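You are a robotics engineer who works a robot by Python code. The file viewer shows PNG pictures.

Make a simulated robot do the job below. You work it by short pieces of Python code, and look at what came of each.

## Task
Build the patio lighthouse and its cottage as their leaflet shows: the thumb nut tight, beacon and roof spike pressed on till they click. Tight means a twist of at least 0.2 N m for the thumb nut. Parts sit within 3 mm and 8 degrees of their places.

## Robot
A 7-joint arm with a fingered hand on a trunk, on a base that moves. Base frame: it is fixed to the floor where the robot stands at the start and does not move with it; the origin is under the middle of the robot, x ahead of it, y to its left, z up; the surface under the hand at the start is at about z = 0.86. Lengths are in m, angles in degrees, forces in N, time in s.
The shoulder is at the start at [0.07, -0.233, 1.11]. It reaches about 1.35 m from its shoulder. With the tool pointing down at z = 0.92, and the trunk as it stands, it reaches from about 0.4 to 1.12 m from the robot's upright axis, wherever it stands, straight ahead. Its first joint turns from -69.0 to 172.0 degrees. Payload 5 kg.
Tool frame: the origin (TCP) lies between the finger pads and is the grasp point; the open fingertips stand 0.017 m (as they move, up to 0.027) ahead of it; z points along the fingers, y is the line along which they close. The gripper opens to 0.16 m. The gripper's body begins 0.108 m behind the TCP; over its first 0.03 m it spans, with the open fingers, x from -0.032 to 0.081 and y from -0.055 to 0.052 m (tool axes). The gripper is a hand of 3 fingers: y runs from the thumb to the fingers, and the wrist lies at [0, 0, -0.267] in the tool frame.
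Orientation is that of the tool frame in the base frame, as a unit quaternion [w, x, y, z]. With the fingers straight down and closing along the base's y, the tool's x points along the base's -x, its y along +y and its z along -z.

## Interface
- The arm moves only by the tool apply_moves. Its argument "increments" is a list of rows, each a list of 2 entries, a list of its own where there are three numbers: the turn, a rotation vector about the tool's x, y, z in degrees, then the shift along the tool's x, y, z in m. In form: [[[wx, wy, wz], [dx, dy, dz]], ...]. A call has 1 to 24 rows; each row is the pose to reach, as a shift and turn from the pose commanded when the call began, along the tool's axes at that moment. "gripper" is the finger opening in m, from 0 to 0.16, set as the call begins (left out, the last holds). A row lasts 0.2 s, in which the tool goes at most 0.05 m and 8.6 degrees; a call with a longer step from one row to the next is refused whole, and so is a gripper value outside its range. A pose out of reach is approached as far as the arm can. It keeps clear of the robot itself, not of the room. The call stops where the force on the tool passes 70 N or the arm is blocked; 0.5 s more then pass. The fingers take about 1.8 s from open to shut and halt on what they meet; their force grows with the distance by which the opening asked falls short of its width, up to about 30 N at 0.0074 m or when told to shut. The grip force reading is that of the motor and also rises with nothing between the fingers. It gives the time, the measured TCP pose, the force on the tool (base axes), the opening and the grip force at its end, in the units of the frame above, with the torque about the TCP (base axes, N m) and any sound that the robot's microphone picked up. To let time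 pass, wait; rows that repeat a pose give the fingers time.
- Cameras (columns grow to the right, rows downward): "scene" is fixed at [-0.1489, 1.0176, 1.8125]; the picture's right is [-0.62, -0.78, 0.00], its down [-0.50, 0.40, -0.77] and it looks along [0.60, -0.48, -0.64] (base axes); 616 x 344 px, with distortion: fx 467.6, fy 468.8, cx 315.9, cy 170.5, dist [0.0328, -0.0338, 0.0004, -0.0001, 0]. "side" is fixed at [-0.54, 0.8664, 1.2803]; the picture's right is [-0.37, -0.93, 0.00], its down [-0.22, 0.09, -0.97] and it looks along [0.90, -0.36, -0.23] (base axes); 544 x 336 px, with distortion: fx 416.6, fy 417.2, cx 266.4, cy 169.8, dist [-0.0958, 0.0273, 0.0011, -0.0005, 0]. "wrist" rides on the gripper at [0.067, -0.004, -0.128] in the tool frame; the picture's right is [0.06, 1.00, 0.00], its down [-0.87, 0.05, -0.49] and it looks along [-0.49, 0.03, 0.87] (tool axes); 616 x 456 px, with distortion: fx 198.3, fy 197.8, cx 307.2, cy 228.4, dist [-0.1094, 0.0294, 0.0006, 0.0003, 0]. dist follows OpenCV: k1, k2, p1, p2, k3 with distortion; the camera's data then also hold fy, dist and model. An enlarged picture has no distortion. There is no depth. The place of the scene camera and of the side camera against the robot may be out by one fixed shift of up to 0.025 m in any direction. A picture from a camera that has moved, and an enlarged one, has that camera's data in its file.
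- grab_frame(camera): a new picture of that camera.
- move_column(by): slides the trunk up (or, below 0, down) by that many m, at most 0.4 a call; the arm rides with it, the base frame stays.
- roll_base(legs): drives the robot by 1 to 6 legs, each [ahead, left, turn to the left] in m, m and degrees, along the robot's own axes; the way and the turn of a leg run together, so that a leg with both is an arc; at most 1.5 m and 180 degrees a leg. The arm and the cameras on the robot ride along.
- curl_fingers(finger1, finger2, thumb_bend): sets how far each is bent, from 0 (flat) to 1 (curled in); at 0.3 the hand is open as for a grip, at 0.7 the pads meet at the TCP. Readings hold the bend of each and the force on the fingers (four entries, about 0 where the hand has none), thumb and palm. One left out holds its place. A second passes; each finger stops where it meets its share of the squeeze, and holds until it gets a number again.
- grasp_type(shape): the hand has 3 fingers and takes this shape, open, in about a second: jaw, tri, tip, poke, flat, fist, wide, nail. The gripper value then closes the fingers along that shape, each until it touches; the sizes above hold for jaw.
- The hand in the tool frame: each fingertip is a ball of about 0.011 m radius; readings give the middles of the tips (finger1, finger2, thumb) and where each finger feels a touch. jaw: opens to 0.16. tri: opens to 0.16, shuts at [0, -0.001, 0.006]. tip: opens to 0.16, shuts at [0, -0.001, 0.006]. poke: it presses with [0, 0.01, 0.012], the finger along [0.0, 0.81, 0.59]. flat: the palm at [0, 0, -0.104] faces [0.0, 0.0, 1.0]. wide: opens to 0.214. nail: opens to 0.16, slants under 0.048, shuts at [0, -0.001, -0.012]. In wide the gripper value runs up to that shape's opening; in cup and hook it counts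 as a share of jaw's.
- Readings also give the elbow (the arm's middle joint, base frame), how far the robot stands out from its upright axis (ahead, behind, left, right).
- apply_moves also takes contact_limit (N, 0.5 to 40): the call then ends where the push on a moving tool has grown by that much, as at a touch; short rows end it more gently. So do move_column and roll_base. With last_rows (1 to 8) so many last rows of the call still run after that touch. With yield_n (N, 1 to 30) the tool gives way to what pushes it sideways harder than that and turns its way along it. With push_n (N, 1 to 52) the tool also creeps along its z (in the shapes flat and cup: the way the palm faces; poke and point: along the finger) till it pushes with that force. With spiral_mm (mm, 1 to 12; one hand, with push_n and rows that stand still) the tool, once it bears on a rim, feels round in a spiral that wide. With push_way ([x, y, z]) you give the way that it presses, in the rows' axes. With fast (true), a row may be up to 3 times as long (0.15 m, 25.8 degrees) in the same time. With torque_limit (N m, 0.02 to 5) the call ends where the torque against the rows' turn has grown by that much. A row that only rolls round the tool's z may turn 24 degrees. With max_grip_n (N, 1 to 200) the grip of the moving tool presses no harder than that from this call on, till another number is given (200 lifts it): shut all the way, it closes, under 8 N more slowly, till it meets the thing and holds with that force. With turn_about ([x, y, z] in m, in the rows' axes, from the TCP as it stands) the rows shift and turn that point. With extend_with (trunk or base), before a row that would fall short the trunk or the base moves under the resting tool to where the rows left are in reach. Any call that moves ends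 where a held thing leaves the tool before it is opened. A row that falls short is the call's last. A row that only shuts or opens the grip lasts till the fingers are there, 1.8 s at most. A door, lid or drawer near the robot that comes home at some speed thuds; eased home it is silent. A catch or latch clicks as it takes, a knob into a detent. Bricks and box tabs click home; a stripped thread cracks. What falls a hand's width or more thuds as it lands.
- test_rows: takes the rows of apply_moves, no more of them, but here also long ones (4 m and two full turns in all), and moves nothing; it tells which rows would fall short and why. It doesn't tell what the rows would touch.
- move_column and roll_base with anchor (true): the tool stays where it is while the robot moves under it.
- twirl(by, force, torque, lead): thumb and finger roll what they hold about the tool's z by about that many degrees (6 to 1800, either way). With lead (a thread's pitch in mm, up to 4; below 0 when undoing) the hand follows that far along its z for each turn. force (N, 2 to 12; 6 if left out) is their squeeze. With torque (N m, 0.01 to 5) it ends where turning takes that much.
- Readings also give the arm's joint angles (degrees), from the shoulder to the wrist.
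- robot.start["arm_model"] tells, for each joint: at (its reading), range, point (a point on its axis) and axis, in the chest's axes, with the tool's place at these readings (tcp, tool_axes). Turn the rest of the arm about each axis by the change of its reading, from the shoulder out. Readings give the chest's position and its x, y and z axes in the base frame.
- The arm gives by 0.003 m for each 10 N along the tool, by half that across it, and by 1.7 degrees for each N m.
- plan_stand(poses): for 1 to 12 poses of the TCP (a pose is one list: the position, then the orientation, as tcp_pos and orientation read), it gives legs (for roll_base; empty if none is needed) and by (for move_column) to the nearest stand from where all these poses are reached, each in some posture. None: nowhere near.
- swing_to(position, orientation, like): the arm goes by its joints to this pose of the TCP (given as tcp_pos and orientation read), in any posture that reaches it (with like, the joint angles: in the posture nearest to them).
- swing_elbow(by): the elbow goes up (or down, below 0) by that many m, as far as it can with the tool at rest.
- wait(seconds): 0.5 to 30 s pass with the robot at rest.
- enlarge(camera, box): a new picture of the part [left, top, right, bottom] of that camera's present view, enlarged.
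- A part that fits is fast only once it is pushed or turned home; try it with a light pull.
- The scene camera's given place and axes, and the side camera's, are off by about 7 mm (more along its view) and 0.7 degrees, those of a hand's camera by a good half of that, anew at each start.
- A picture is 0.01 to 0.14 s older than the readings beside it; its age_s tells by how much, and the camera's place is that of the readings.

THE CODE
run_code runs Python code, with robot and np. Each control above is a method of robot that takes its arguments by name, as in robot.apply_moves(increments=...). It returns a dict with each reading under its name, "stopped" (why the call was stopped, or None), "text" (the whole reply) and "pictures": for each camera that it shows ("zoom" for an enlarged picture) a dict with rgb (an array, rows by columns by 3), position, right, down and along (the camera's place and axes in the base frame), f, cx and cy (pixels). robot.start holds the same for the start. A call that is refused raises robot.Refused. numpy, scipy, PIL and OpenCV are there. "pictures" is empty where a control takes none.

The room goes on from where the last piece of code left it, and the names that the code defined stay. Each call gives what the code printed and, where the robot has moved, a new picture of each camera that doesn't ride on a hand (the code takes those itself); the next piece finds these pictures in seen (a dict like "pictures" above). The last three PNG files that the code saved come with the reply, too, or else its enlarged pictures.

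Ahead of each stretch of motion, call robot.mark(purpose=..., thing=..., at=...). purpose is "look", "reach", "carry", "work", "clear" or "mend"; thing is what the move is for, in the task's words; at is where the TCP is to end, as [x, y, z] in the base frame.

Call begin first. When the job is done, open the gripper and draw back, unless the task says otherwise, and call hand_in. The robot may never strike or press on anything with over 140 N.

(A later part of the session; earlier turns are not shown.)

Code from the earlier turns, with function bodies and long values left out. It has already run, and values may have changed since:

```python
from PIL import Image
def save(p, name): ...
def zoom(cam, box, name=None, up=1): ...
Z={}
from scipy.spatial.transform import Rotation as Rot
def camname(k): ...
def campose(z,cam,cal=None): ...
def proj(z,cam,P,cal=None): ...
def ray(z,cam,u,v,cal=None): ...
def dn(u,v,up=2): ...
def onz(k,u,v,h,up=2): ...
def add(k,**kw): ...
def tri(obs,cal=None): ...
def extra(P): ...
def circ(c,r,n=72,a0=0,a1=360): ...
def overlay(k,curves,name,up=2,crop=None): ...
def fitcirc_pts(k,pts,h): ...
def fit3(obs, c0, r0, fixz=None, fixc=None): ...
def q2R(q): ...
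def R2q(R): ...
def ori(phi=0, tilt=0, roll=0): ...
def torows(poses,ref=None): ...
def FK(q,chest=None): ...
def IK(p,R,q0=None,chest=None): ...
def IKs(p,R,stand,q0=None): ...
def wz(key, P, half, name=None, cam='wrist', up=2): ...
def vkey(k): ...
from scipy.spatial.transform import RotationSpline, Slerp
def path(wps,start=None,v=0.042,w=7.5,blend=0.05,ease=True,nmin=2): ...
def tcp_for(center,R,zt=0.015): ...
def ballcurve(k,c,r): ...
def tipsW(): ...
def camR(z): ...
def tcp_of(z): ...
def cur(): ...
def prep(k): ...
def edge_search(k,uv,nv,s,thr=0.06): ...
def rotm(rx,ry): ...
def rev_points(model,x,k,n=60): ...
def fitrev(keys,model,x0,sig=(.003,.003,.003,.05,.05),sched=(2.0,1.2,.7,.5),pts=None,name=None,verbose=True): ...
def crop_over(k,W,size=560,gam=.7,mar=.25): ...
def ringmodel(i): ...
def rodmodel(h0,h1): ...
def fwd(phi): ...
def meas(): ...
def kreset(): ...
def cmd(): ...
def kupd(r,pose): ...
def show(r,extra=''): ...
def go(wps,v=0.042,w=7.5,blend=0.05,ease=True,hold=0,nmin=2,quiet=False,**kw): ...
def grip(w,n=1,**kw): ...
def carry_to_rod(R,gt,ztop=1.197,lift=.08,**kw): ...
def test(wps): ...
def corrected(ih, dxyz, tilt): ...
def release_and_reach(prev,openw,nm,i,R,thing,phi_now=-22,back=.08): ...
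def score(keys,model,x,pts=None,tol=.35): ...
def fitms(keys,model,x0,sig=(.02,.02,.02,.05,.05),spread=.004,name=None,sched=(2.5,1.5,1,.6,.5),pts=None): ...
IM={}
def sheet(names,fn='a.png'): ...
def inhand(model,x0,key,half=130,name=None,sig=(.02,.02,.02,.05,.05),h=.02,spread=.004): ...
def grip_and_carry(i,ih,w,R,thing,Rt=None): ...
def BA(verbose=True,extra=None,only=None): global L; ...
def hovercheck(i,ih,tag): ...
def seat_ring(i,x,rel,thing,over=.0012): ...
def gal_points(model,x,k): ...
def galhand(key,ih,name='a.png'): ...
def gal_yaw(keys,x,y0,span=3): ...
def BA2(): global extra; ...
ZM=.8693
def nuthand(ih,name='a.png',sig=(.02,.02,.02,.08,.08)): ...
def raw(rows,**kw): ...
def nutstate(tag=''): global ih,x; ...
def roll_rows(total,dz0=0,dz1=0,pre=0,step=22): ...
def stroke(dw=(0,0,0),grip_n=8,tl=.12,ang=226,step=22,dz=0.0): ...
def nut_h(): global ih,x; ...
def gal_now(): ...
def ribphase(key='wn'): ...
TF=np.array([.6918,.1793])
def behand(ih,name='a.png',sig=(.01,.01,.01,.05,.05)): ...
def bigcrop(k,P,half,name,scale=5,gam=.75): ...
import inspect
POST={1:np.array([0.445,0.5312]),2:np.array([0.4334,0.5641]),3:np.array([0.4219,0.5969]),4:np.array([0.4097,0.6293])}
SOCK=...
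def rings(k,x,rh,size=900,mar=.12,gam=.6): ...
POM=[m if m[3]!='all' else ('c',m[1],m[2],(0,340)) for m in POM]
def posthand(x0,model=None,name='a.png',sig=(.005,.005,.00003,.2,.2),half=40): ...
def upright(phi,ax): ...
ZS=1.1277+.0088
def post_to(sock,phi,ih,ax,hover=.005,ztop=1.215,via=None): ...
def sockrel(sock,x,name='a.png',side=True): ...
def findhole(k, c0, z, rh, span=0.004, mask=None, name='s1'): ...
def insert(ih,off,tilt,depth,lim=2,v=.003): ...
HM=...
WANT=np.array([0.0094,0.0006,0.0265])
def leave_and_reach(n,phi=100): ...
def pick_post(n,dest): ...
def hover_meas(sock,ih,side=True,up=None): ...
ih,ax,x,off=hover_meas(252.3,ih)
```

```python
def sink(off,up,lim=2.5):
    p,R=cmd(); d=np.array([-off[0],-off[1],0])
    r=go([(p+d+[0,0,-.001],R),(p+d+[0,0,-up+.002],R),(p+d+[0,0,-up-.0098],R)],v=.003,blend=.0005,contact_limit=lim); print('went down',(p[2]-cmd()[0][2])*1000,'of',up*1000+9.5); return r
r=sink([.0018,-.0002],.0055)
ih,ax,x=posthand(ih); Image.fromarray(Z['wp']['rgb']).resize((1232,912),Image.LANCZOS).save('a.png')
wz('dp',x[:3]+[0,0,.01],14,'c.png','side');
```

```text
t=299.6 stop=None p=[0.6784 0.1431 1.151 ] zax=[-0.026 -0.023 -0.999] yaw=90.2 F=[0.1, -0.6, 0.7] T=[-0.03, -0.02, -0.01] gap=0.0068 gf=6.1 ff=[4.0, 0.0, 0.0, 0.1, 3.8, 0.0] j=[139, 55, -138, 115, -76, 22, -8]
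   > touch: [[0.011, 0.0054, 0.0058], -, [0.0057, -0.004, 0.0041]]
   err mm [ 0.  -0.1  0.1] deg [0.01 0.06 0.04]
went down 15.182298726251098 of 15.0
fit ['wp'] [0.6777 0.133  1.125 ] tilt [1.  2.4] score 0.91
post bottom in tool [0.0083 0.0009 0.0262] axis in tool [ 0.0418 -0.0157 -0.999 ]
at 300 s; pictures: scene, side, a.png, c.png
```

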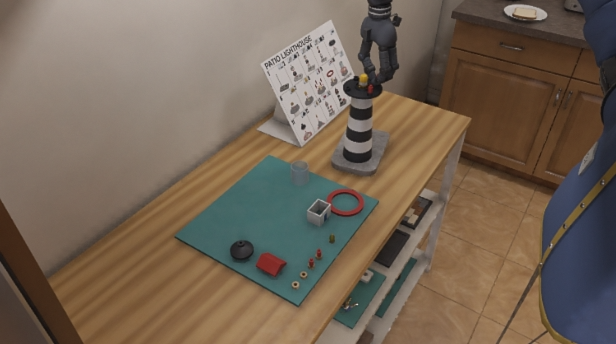

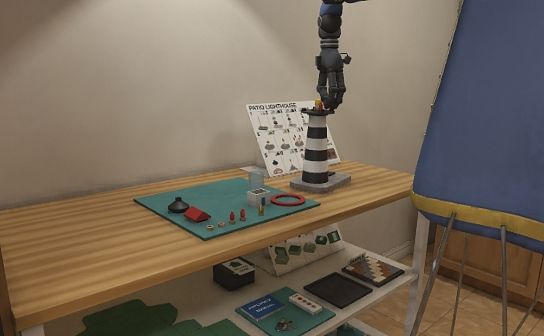

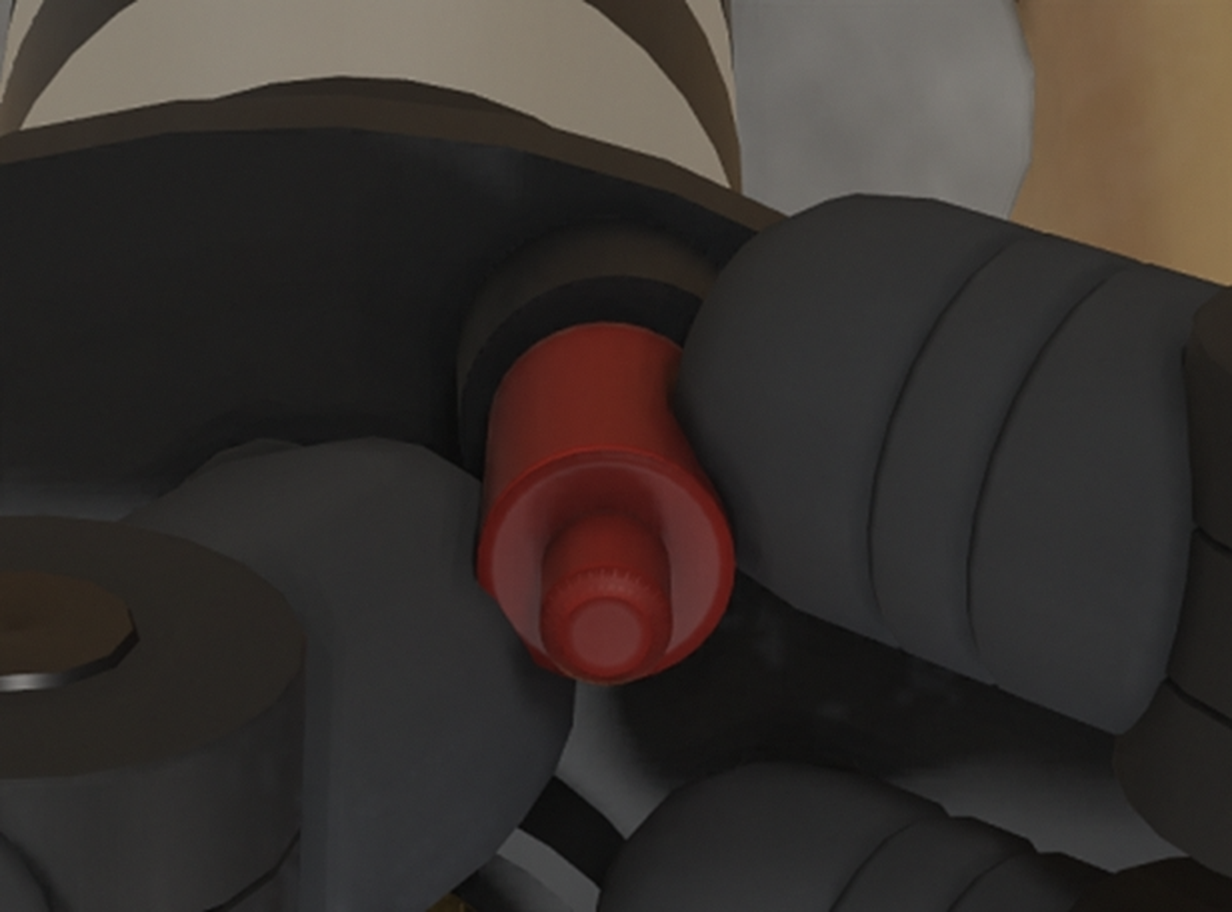

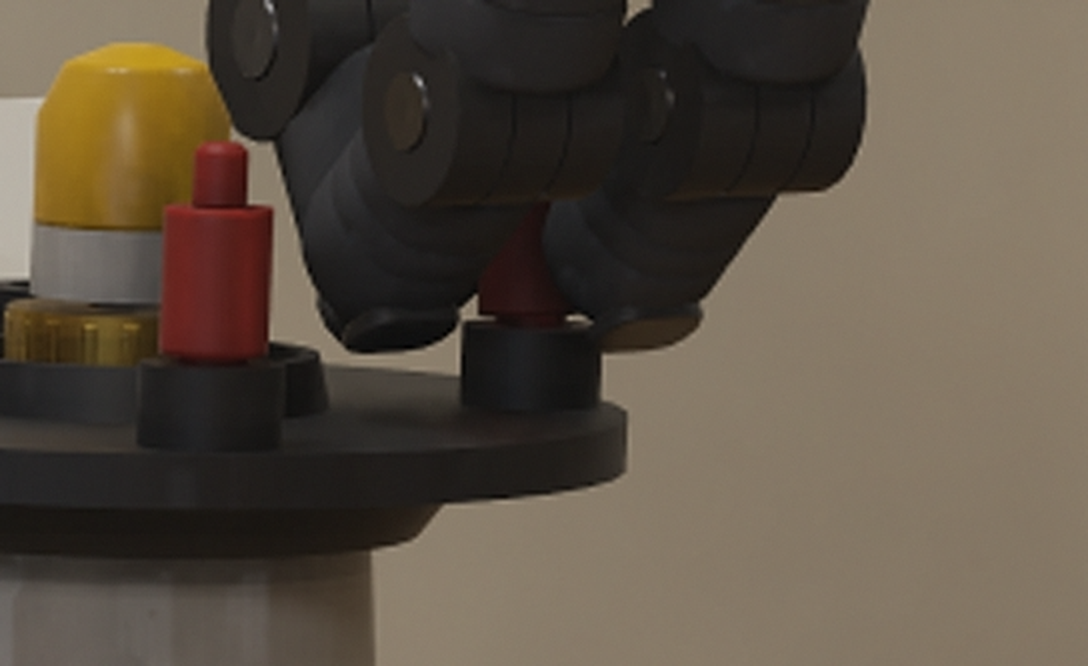

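```python
WANT=np.array([0.0092,0.0008,0.0268])
ih=leave_and_reach(2,phi=115)
wz('dt',np.r_[TF,1.14],20,'b.png','side');
```

```text
t=300.9 stop=None p=[0.6784 0.143  1.1506] zax=[-0.026 -0.023 -0.999] yaw=90.1 F=[-0.08, -0.18, 0.51] T=[0.0, -0.02, 0.0] gap=0.0174 gf=0.0 ff=[0.0, 0.0, 0.0, 0.1, 0.0, 0.0] j=[139, 55, -138, 115, -76, 22, -8]
t=305.8 stop=None p=[0.4327 0.5718 0.9193] zax=[ 0.     0.004 -1.   ] yaw=114.9 F=[-0.7, -1.0, 0.0] T=[0.02, -0.01, -0.02] gap=0.0174 gf=0.0 ff=[0.0, 0.0, 0.0, 0.1, 0.0, 0.0] j=[108, 10, -124, 110, -55, 7, 12]
   err mm [ 0.7  0.2 -0.6] deg [ 0.07 -0.01 -0.04]
fit ['wp'] [0.4353 0.562  0.8714] tilt [-0.  0.] score 0.99
post in tool [0.0092 0.0023 0.048 ]
at 306 s; pictures: scene, side, a.png, b.png
```

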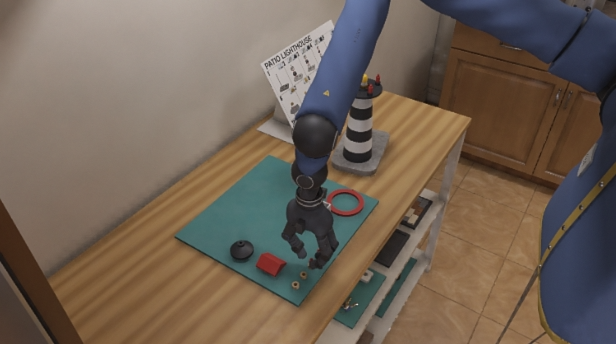

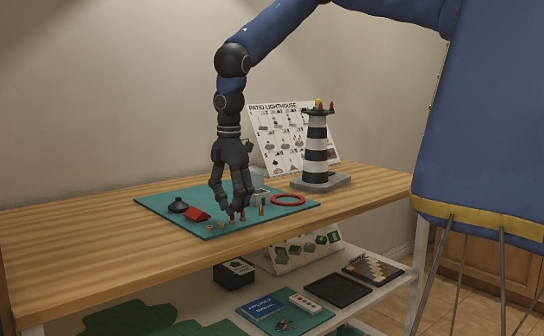

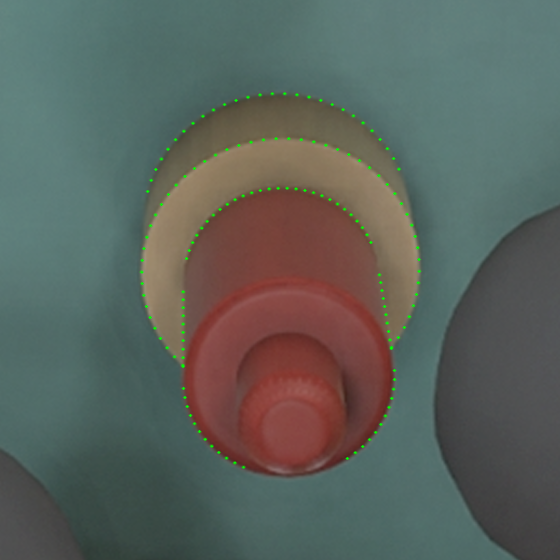

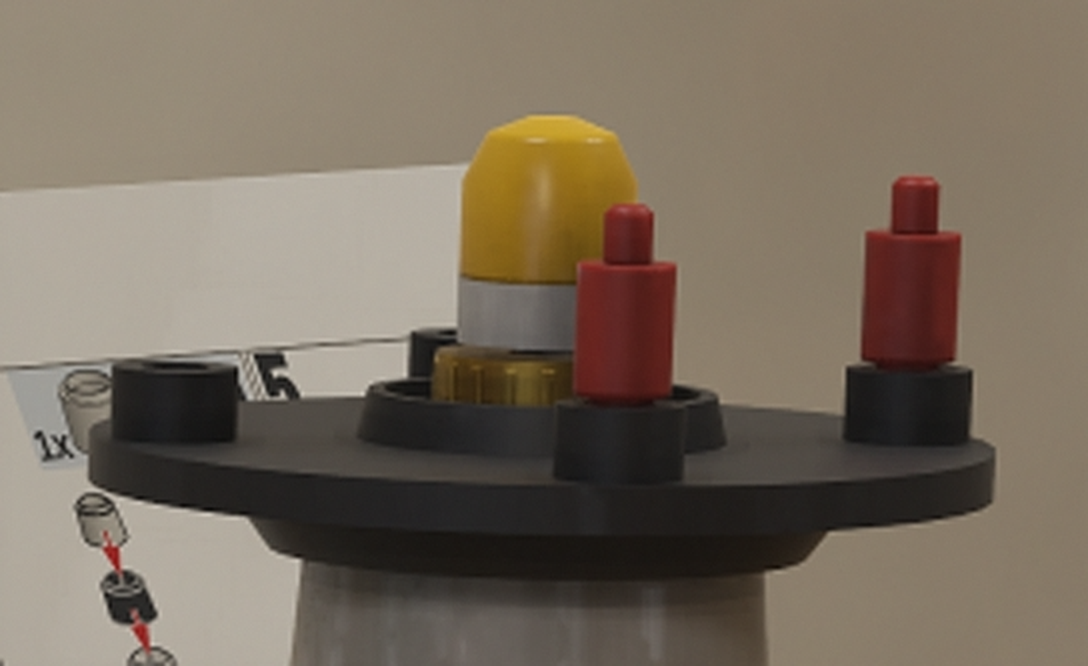

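```python
ih,ax,x=pick_post(2,-17.7); Image.fromarray(Z['wp']['rgb']).resize((1232,912),Image.LANCZOS).save('b.png')
```

```text
fit ['wp'] [0.4348 0.5627 0.8687] tilt [-0. -0.] score 0.96
post in tool [0.0083 0.0024 0.0507]
t=307.0 stop=None p=[0.4319 0.5706 0.8948] zax=[ 0.002  0.003 -1.   ] yaw=114.9 F=[0.8, 0.2, 0.1] T=[0.02, -0.01, -0.03] gap=0.0174 gf=0.0 ff=[0.1, 0.0, 0.0, 0.0, 0.0, 0.1] j=[107, 9, -125, 109, -54, 5, 12]
   err mm [ 0.6 -0.6 -0.4] deg [ 0.03 -0.02 -0.01]
fit ['wp'] [0.4354 0.5608 0.868 ] tilt [-0. -0.] score 0.98
post bottom in tool [0.0088 0.0016 0.0268] axis in tool [-0.002 -0.002 -1.   ]
t=308.1 stop=None p=[0.4318 0.5706 0.8948] zax=[ 0.     0.003 -1.   ] yaw=114.9 F=[0.13, -0.07, 0.35] T=[-0.01, 0.0, -0.01] gap=0.0046 gf=6.3 ff=[0.4, 0.0, 0.1, 0.0, 0.2, 0.0] j=[107, 9, -125, 109, -54, 5, 12]
   > touch: [[0.0096, 0.0059, 0.0053], -, [0.0067, -0.0042, 0.0048]]
[[0.0152, 0.0145, 0.006], [-0.0149, 0.0092, 0.006], [0.0005, -0.0149, 0.004]]
t=309.8 stop=None p=[0.432  0.5724 0.9357] zax=[ 0.002  0.005 -1.   ] yaw=114.9 F=[1.2, -0.2, -0.8] T=[0.01, -0.02, -0.01] gap=0.0031 gf=5.9 ff=[4.3, 0.1, 0.0, 0.1, 4.2, 0.0] j=[110, 10, -124, 110, -55, 8, 13]
   > touch: [[0.0099, 0.007, 0.0063], -, [0.0054, -0.0037, 0.0056]]
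   err mm [0.2 0.4 0.2] deg [ 0.03 -0.03 -0.01]
fit ['wp'] [0.4352 0.5647 0.91  ] tilt [ 1.4 -2.2] score 0.81
post bottom in tool [0.0083 0.0009 0.0262] axis in tool [ 0.0016  0.0406 -0.9992]
at 310 s; pictures: scene, side, a.png, b.png
```

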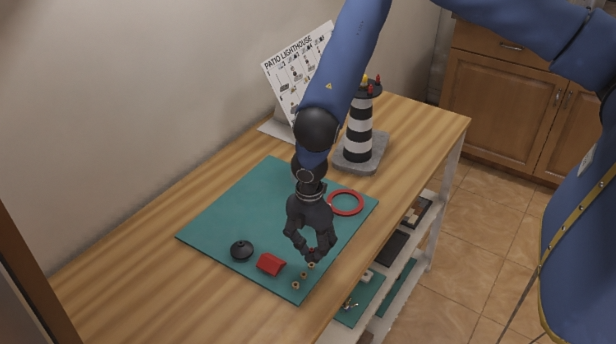

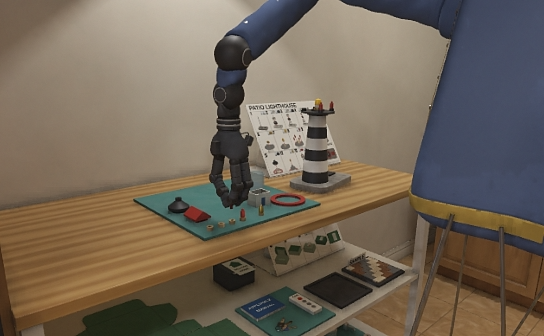

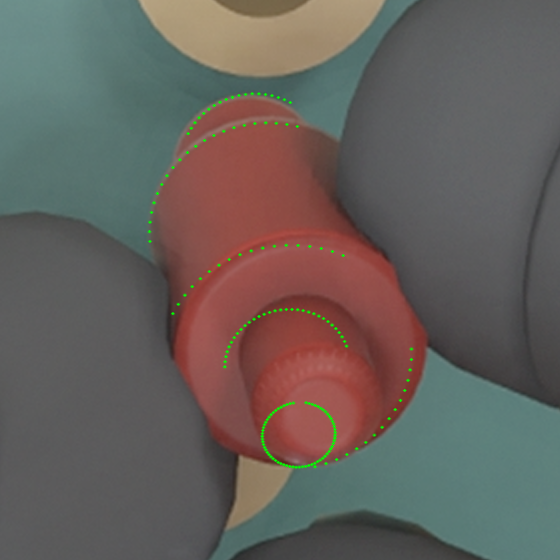

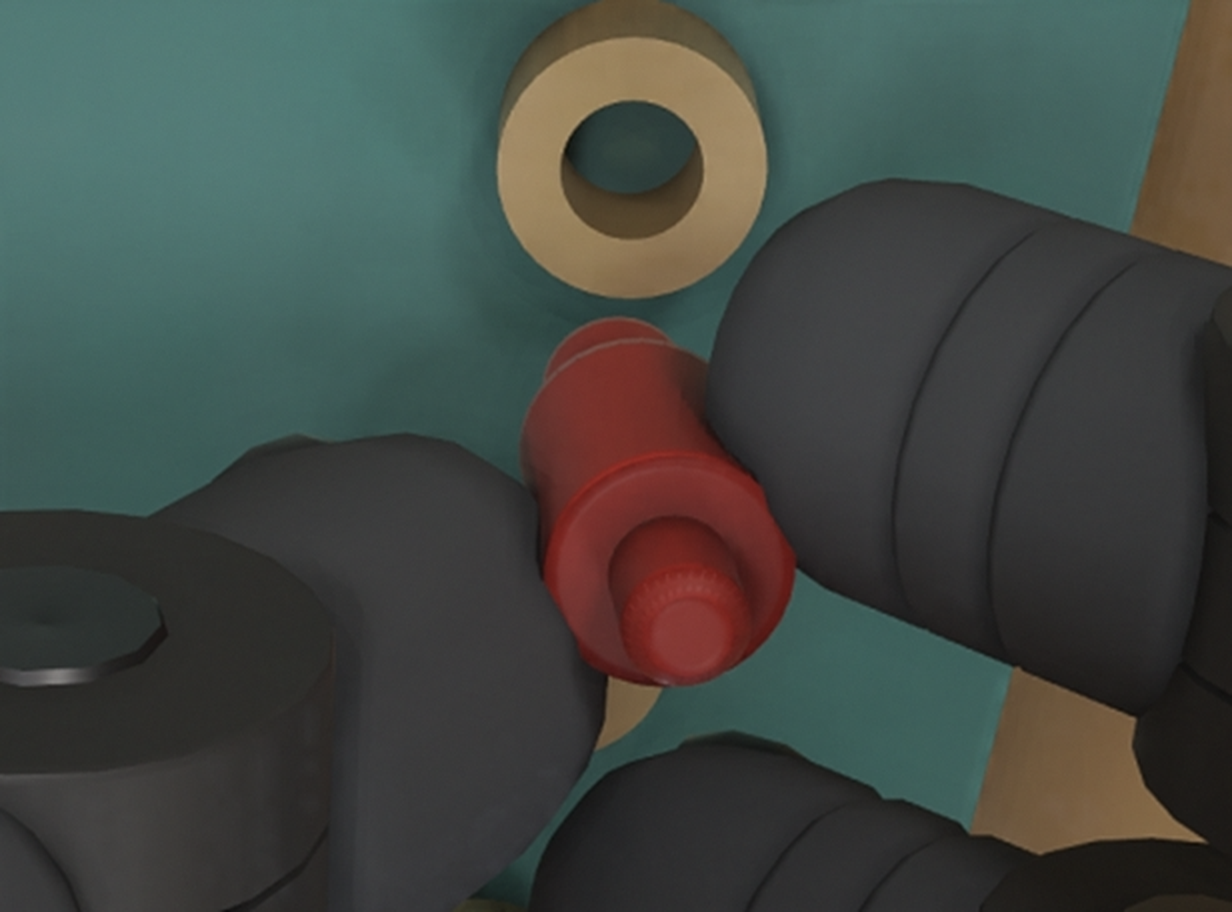

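```python
def posthand(x0,model=None,name='a.png',sig=(.005,.005,.00003,.2,.2),half=40,ax0=None):
    model=model or POM
    p,R=cur(); wz('wp',p+R@x0+[0,0,.014],half,None); best=None
    starts=[np.array([0,0,-1.])] if sig[3]<.01 else ([ax0] if ax0 is not None else [])+[np.array([a,b,-1.]) for a,b in [(0,.04),(.04,.09),(0,-.03),(-.05,.05),(.06,.02)]]
    import io,contextlib
    for a in starts:
        aw=R@a if sig[3]>=.01 else np.array([0,0,1.]); t=[-aw[1],aw[0]]
        with contextlib.redirect_stdout(io.StringIO()): x=fitms(['wp'],model,np.r_[p+R@x0,t],sig=sig,spread=.0012,sched=(1.2,.7,.4,.25))
        sc=score(['wp'],model,x,tol=.15)
        if best is None or sc>best[0]: best=(sc,x)
        if sc>.88: break
    x=best[1]; ih=R.T@(x[:3]-p); ax=R.T@rotm(*x[3:])[:,2]
    if name:
        IM[name]=crop_over('wp',rev_points(model,x,'wp')[0]@rotm(x[3],x[4]).T+x[:3])
        if name.endswith('.png'): Image.fromarray(IM[name]).save(name)
    print('score',round(best[0],2),'bottom in tool',ih,'axis in tool',ax,'tilt',np.degrees(x[3:]).round(1)); return ih,ax,x
ih,ax,x=posthand(ih)
```

```text
score 0.83 bottom in tool [0.0081 0.0007 0.0262] axis in tool [ 0.0383  0.072  -0.9967] tilt [ 4.1 -3. ]
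at 310 s; pictures: a.png
```

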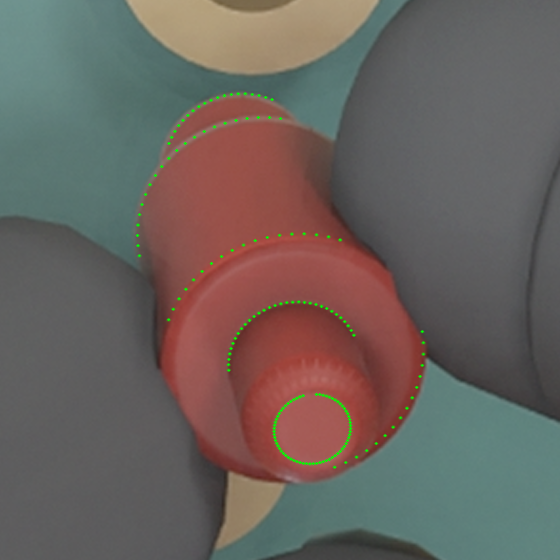

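```python
SOCK[-17.7][:2]+=[-.002,.0015]
r=post_to(-17.7,15,ih,ax,hover=.004,ztop=1.228)
ih,ax,x,off=hover_meas(-17.7,ih)
wz('sp',x[:3]+[0,0,.005],14,'b.png','scene');
```

```text
t=314.6 stop=None p=[0.7427 0.164  1.1677] zax=[-0.056  0.058 -0.997] yaw=14.9 F=[-0.8, -0.8, -0.1] T=[0.05, 0.0, -0.02] gap=0.0025 gf=5.9 ff=[4.5, 0.0, 0.1, 0.0, 4.5, 0.0] j=[135, 55, -134, 104, -77, 26, 59]
   > touch: [[0.0104, 0.0055, 0.0057], -, [0.0051, -0.0038, 0.0051]]
   err mm [-1.7 -0.5  1.1] deg [-0.03  0.02 -0.02]
score 0.7 bottom in tool [0.0082 0.0002 0.0262] axis in tool [ 0.0217  0.0763 -0.9968] tilt [-0.6  0.9]
post - socket mm [-1.4 -0.6  5.6] left -1.2 tilt [-0.6  0.9] socket (cmd frame) [0.7351 0.1644 1.136 ]
at 315 s; pictures: scene, side, c.png, a.png, b.png
```

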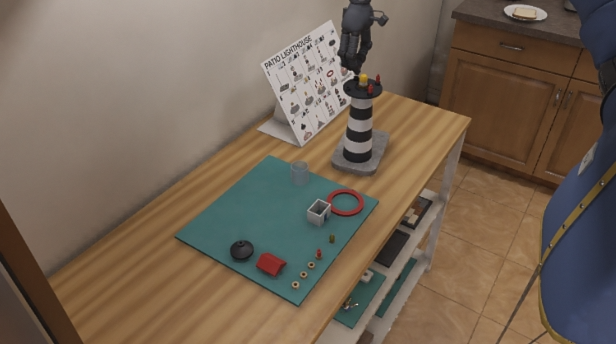

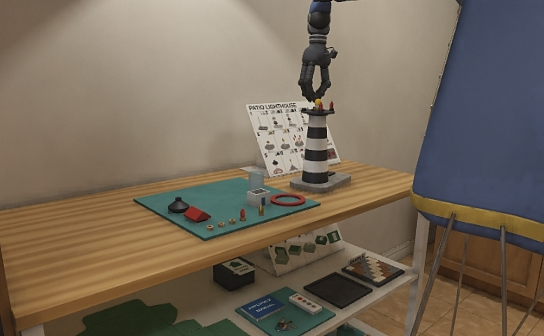

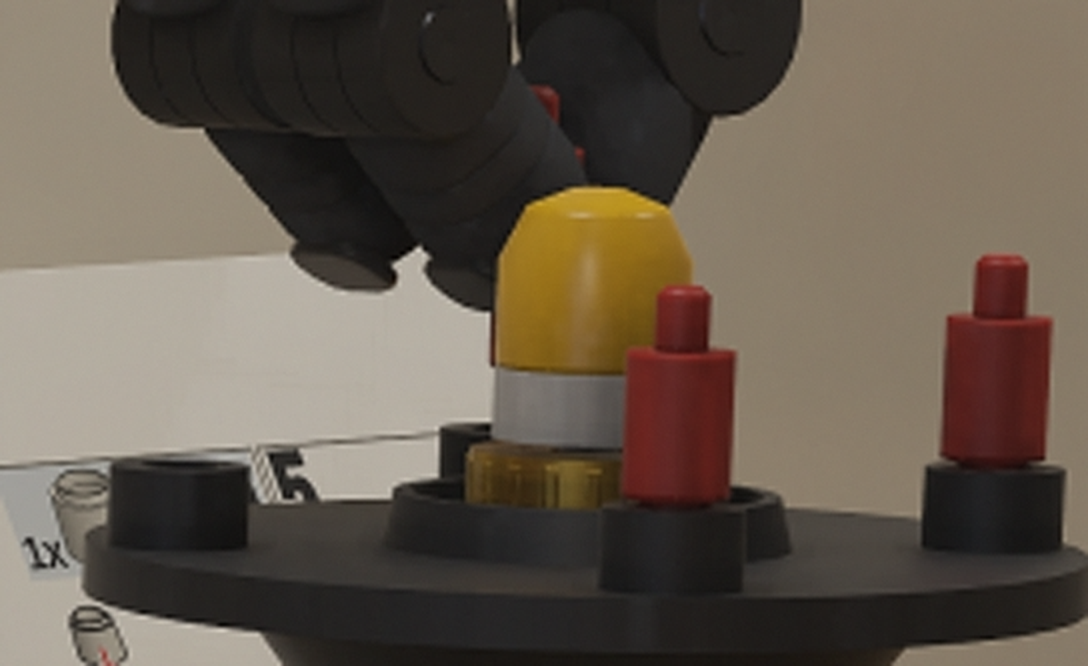

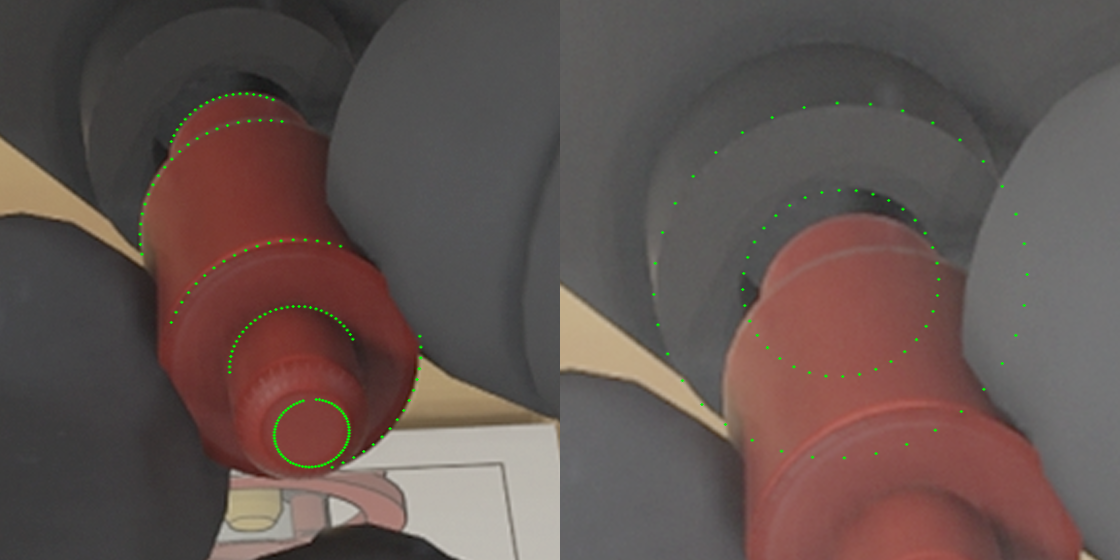

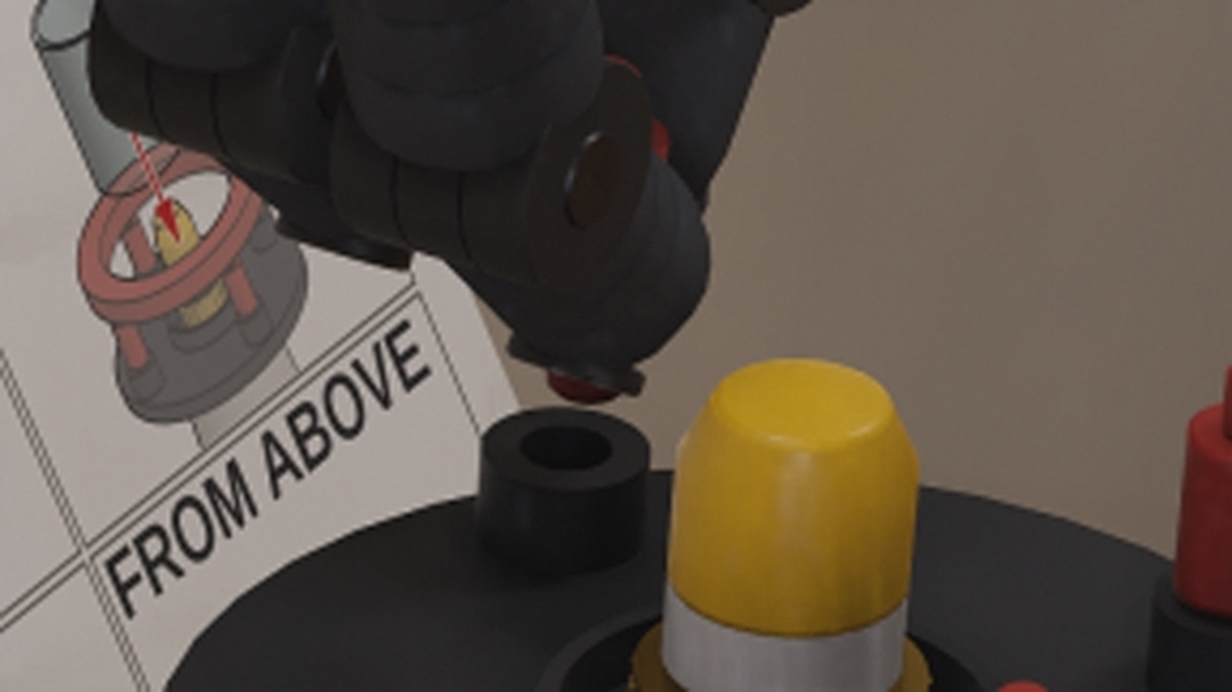

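```python
r=sink([-.0016,-.0007],.0064)
Z['wp']=wz('wp',cur()[0]+cur()[1]@ih+[0,0,.014],40,'a.png')
wz('sp',np.r_[SOCK[-17.7][:2],1.14],14,'b.png','scene');
```

```text
t=317.0 stop=stopped in row 8: the force on the tool changed by as much as was asked; the commanded pose now lies on the row's line, as far along as the tool got p=[0.7467 0.1662 1.1518] zax=[-0.057  0.058 -0.997] yaw=14.9 F=[-0.8, -0.8, 0.7] T=[-0.03, 0.0, -0.03] gap=0.0028 gf=5.8 ff=[5.3, 0.0, 0.0, 0.0, 4.8, 0.0] j=[133, 55, -134, 104, -76, 25, 59]
   > touch: [[0.0113, 0.0067, 0.0055], -, [0.0049, -0.0044, 0.005]]
   > stopped in row 8: the force on the tool changed by as much as was asked; the commanded pose now lies on the row's line, as far along as the tool got
   err mm [1.9 1.3 0.7] deg [-0.05  0.08 -0.02]
went down 15.53963837582728 of 15.9
at 317 s; pictures: scene, side, a.png, b.png
```

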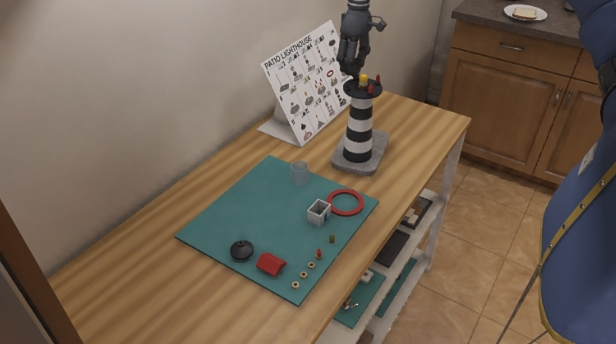

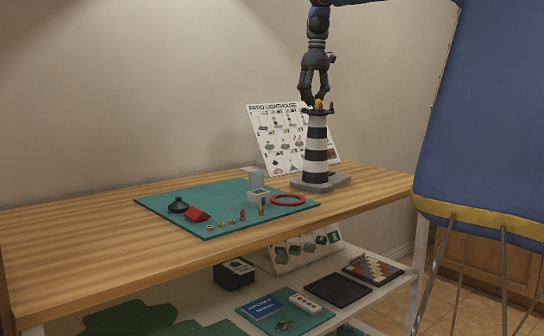

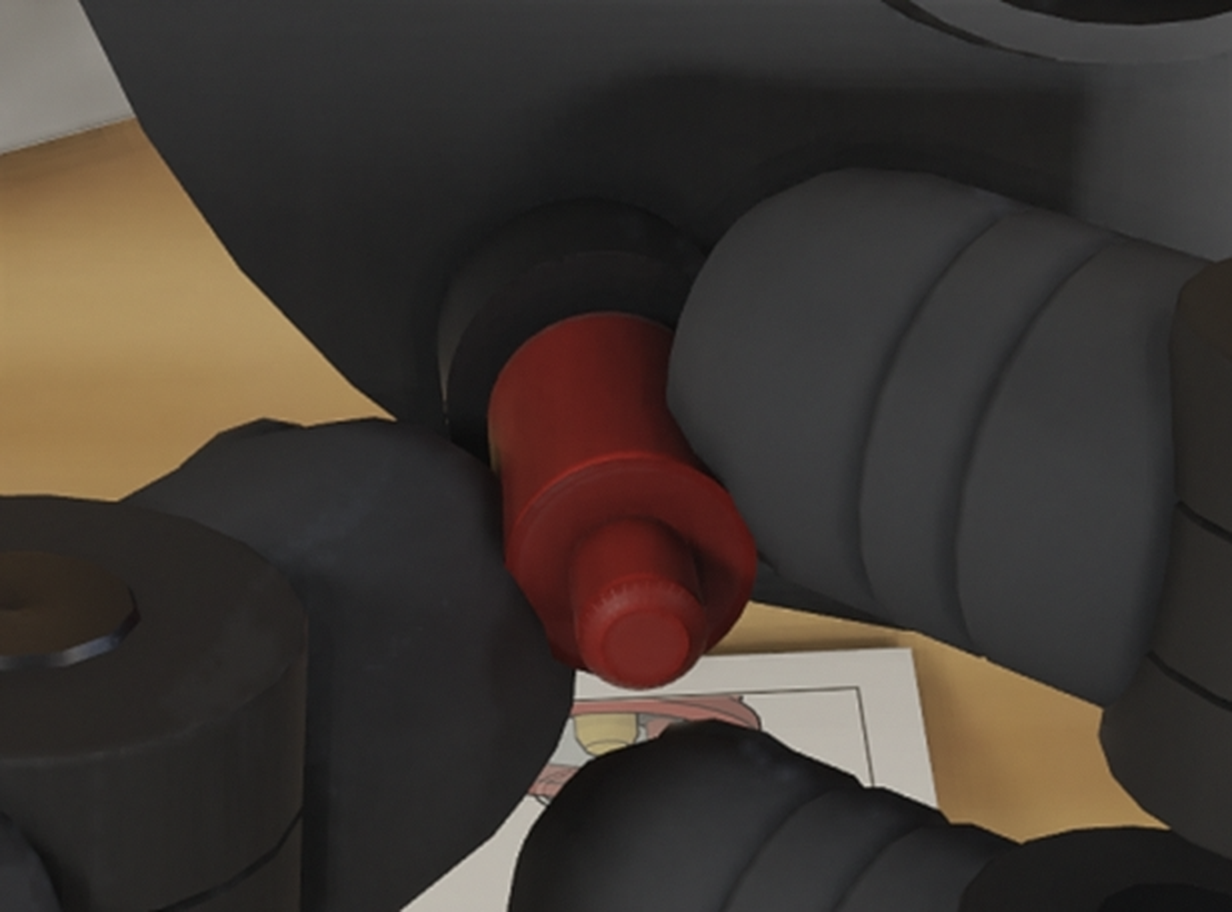

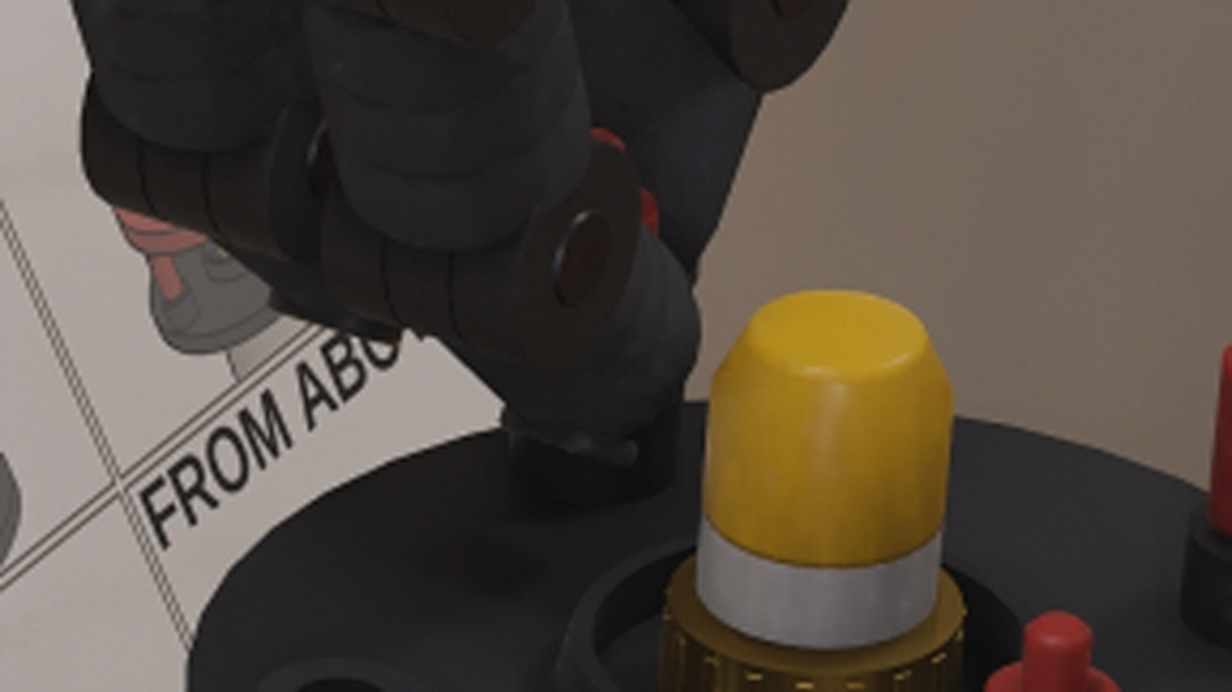

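```python
ih=leave_and_reach(1,phi=115)
wz('st',np.r_[TF,1.14],22,'b.png','scene');
```

```text
t=318.1 stop=None p=[0.7468 0.1664 1.1517] zax=[-0.057  0.058 -0.997] yaw=14.9 F=[-0.57, 0.12, 0.68] T=[0.01, -0.03, -0.04] gap=0.016 gf=0.1 ff=[0.0, 0.0, 0.0, 0.1, 0.0, 0.1] j=[133, 55, -134, 104, -76, 25, 59]
t=323.0 stop=None p=[0.4443 0.537  0.9172] zax=[ 0.003 -0.003 -1.   ] yaw=115.0 F=[0.0, -0.7, -0.7] T=[-0.01, 0.0, 0.0] gap=0.016 gf=0.0 ff=[0.1, 0.0, 0.1, 0.0, 0.0, 0.0] j=[110, 12, -127, 113, -54, 6, 12]
   err mm [ 0.8 -1.2 -2.2] deg [-0.07 -0.08  0.01]
fit ['wp'] [0.4467 0.5278 0.8699] tilt [-0. -0.] score 0.99
post in tool [0.008  0.0018 0.0473]
at 323 s; pictures: scene, side, a.png, b.png
```

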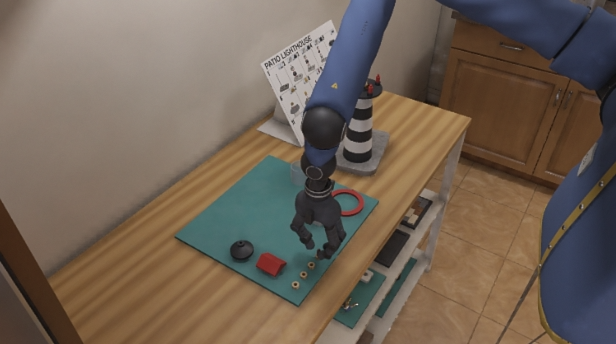

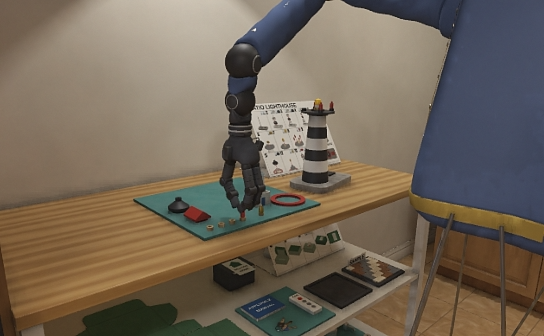

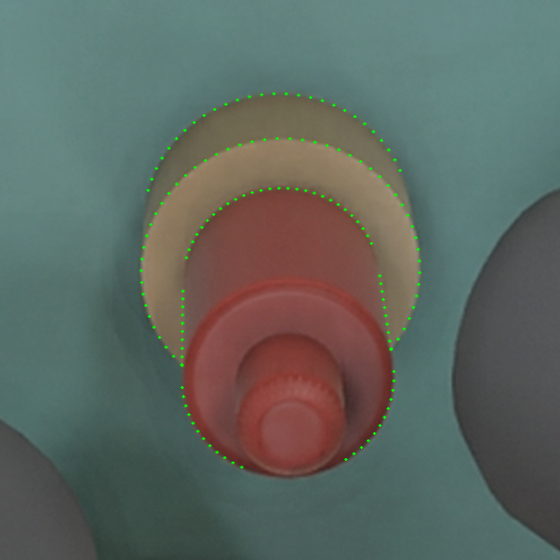

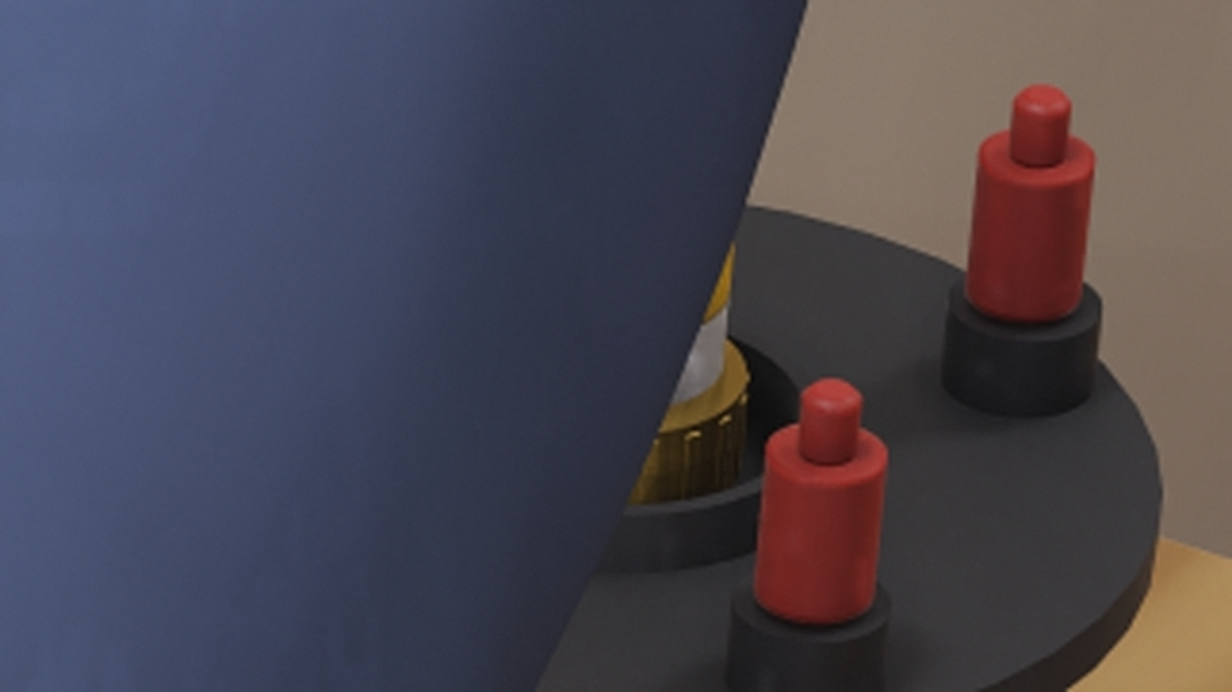

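```python
wz('wsp1',[0.467,0.4699,0.885],40,'b.png'); wz('wrl1',[0.557,0.350,0.875],120,'c.png'); Z['wall1']=robot.grab_frame(camera='wrist')['pictures']['wrist']
src=inspect.getsource(pick_post).replace("grip(0.0,n=1,max_grip_n=6)","grip(0.0,n=2,max_grip_n=6)"); exec(src)
ih,ax,x=pick_post(1,72.3)
```

```text
fit ['wp'] [0.4464 0.5283 0.868 ] tilt [-0. -0.] score 0.99
post in tool [0.0074 0.0018 0.0491]
t=324.2 stop=None p=[0.4412 0.5395 0.8967] zax=[ 0.002 -0.002 -1.   ] yaw=114.9 F=[0.0, 0.2, 0.5] T=[-0.02, -0.04, -0.02] gap=0.016 gf=0.0 ff=[0.0, 0.0, 0.0, 0.0, 0.0, 0.0] j=[108, 12, -127, 112, -53, 5, 11]
   err mm [-0.5  0.4  0.5] deg [-0.01 -0.02 -0.03]
score 0.97 bottom in tool [0.0103 0.0008 0.0268] axis in tool [ 0.0014 -0.0008 -1.    ] tilt [-0. -0.]
t=325.5 stop=None p=[0.4412 0.5395 0.8968] zax=[ 0.002 -0.001 -1.   ] yaw=114.9 F=[-0.07, -0.2, 0.05] T=[0.0, 0.0, 0.0] gap=0.0015 gf=6.4 ff=[4.9, 0.0, 0.0, 0.0, 4.5, 0.1] j=[108, 12, -127, 112, -53, 5, 11]
   > touch: [[0.012, 0.007, 0.0059], -, [0.0066, -0.0039, 0.0056]]
[[0.0151, 0.0136, 0.0075], [-0.015, 0.0064, 0.005], [-0.0001, -0.0113, 0.0037]]
t=327.1 stop=None p=[0.4418 0.5374 0.9378] zax=[ 0.003 -0.001 -1.   ] yaw=114.9 F=[0.5, -0.2, 0.6] T=[0.04, 0.0, -0.02] gap=0.0012 gf=6.2 ff=[4.9, 0.0, 0.0, 0.0, 4.8, 0.0] j=[111, 12, -126, 113, -54, 7, 12]
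   > touch: [[0.0124, 0.0056, 0.0069], -, [0.0067, -0.0041, 0.0054]]
   err mm [ 0.  -0.5  0.5] deg [-0.   -0.01 -0.01]
score 0.78 bottom in tool [0.0101 0.0003 0.0262] axis in tool [ 0.0353  0.0448 -0.9984] tilt [ 2.9 -1.6]
at 327 s; pictures: scene, side, b.png, c.png, a.png
```

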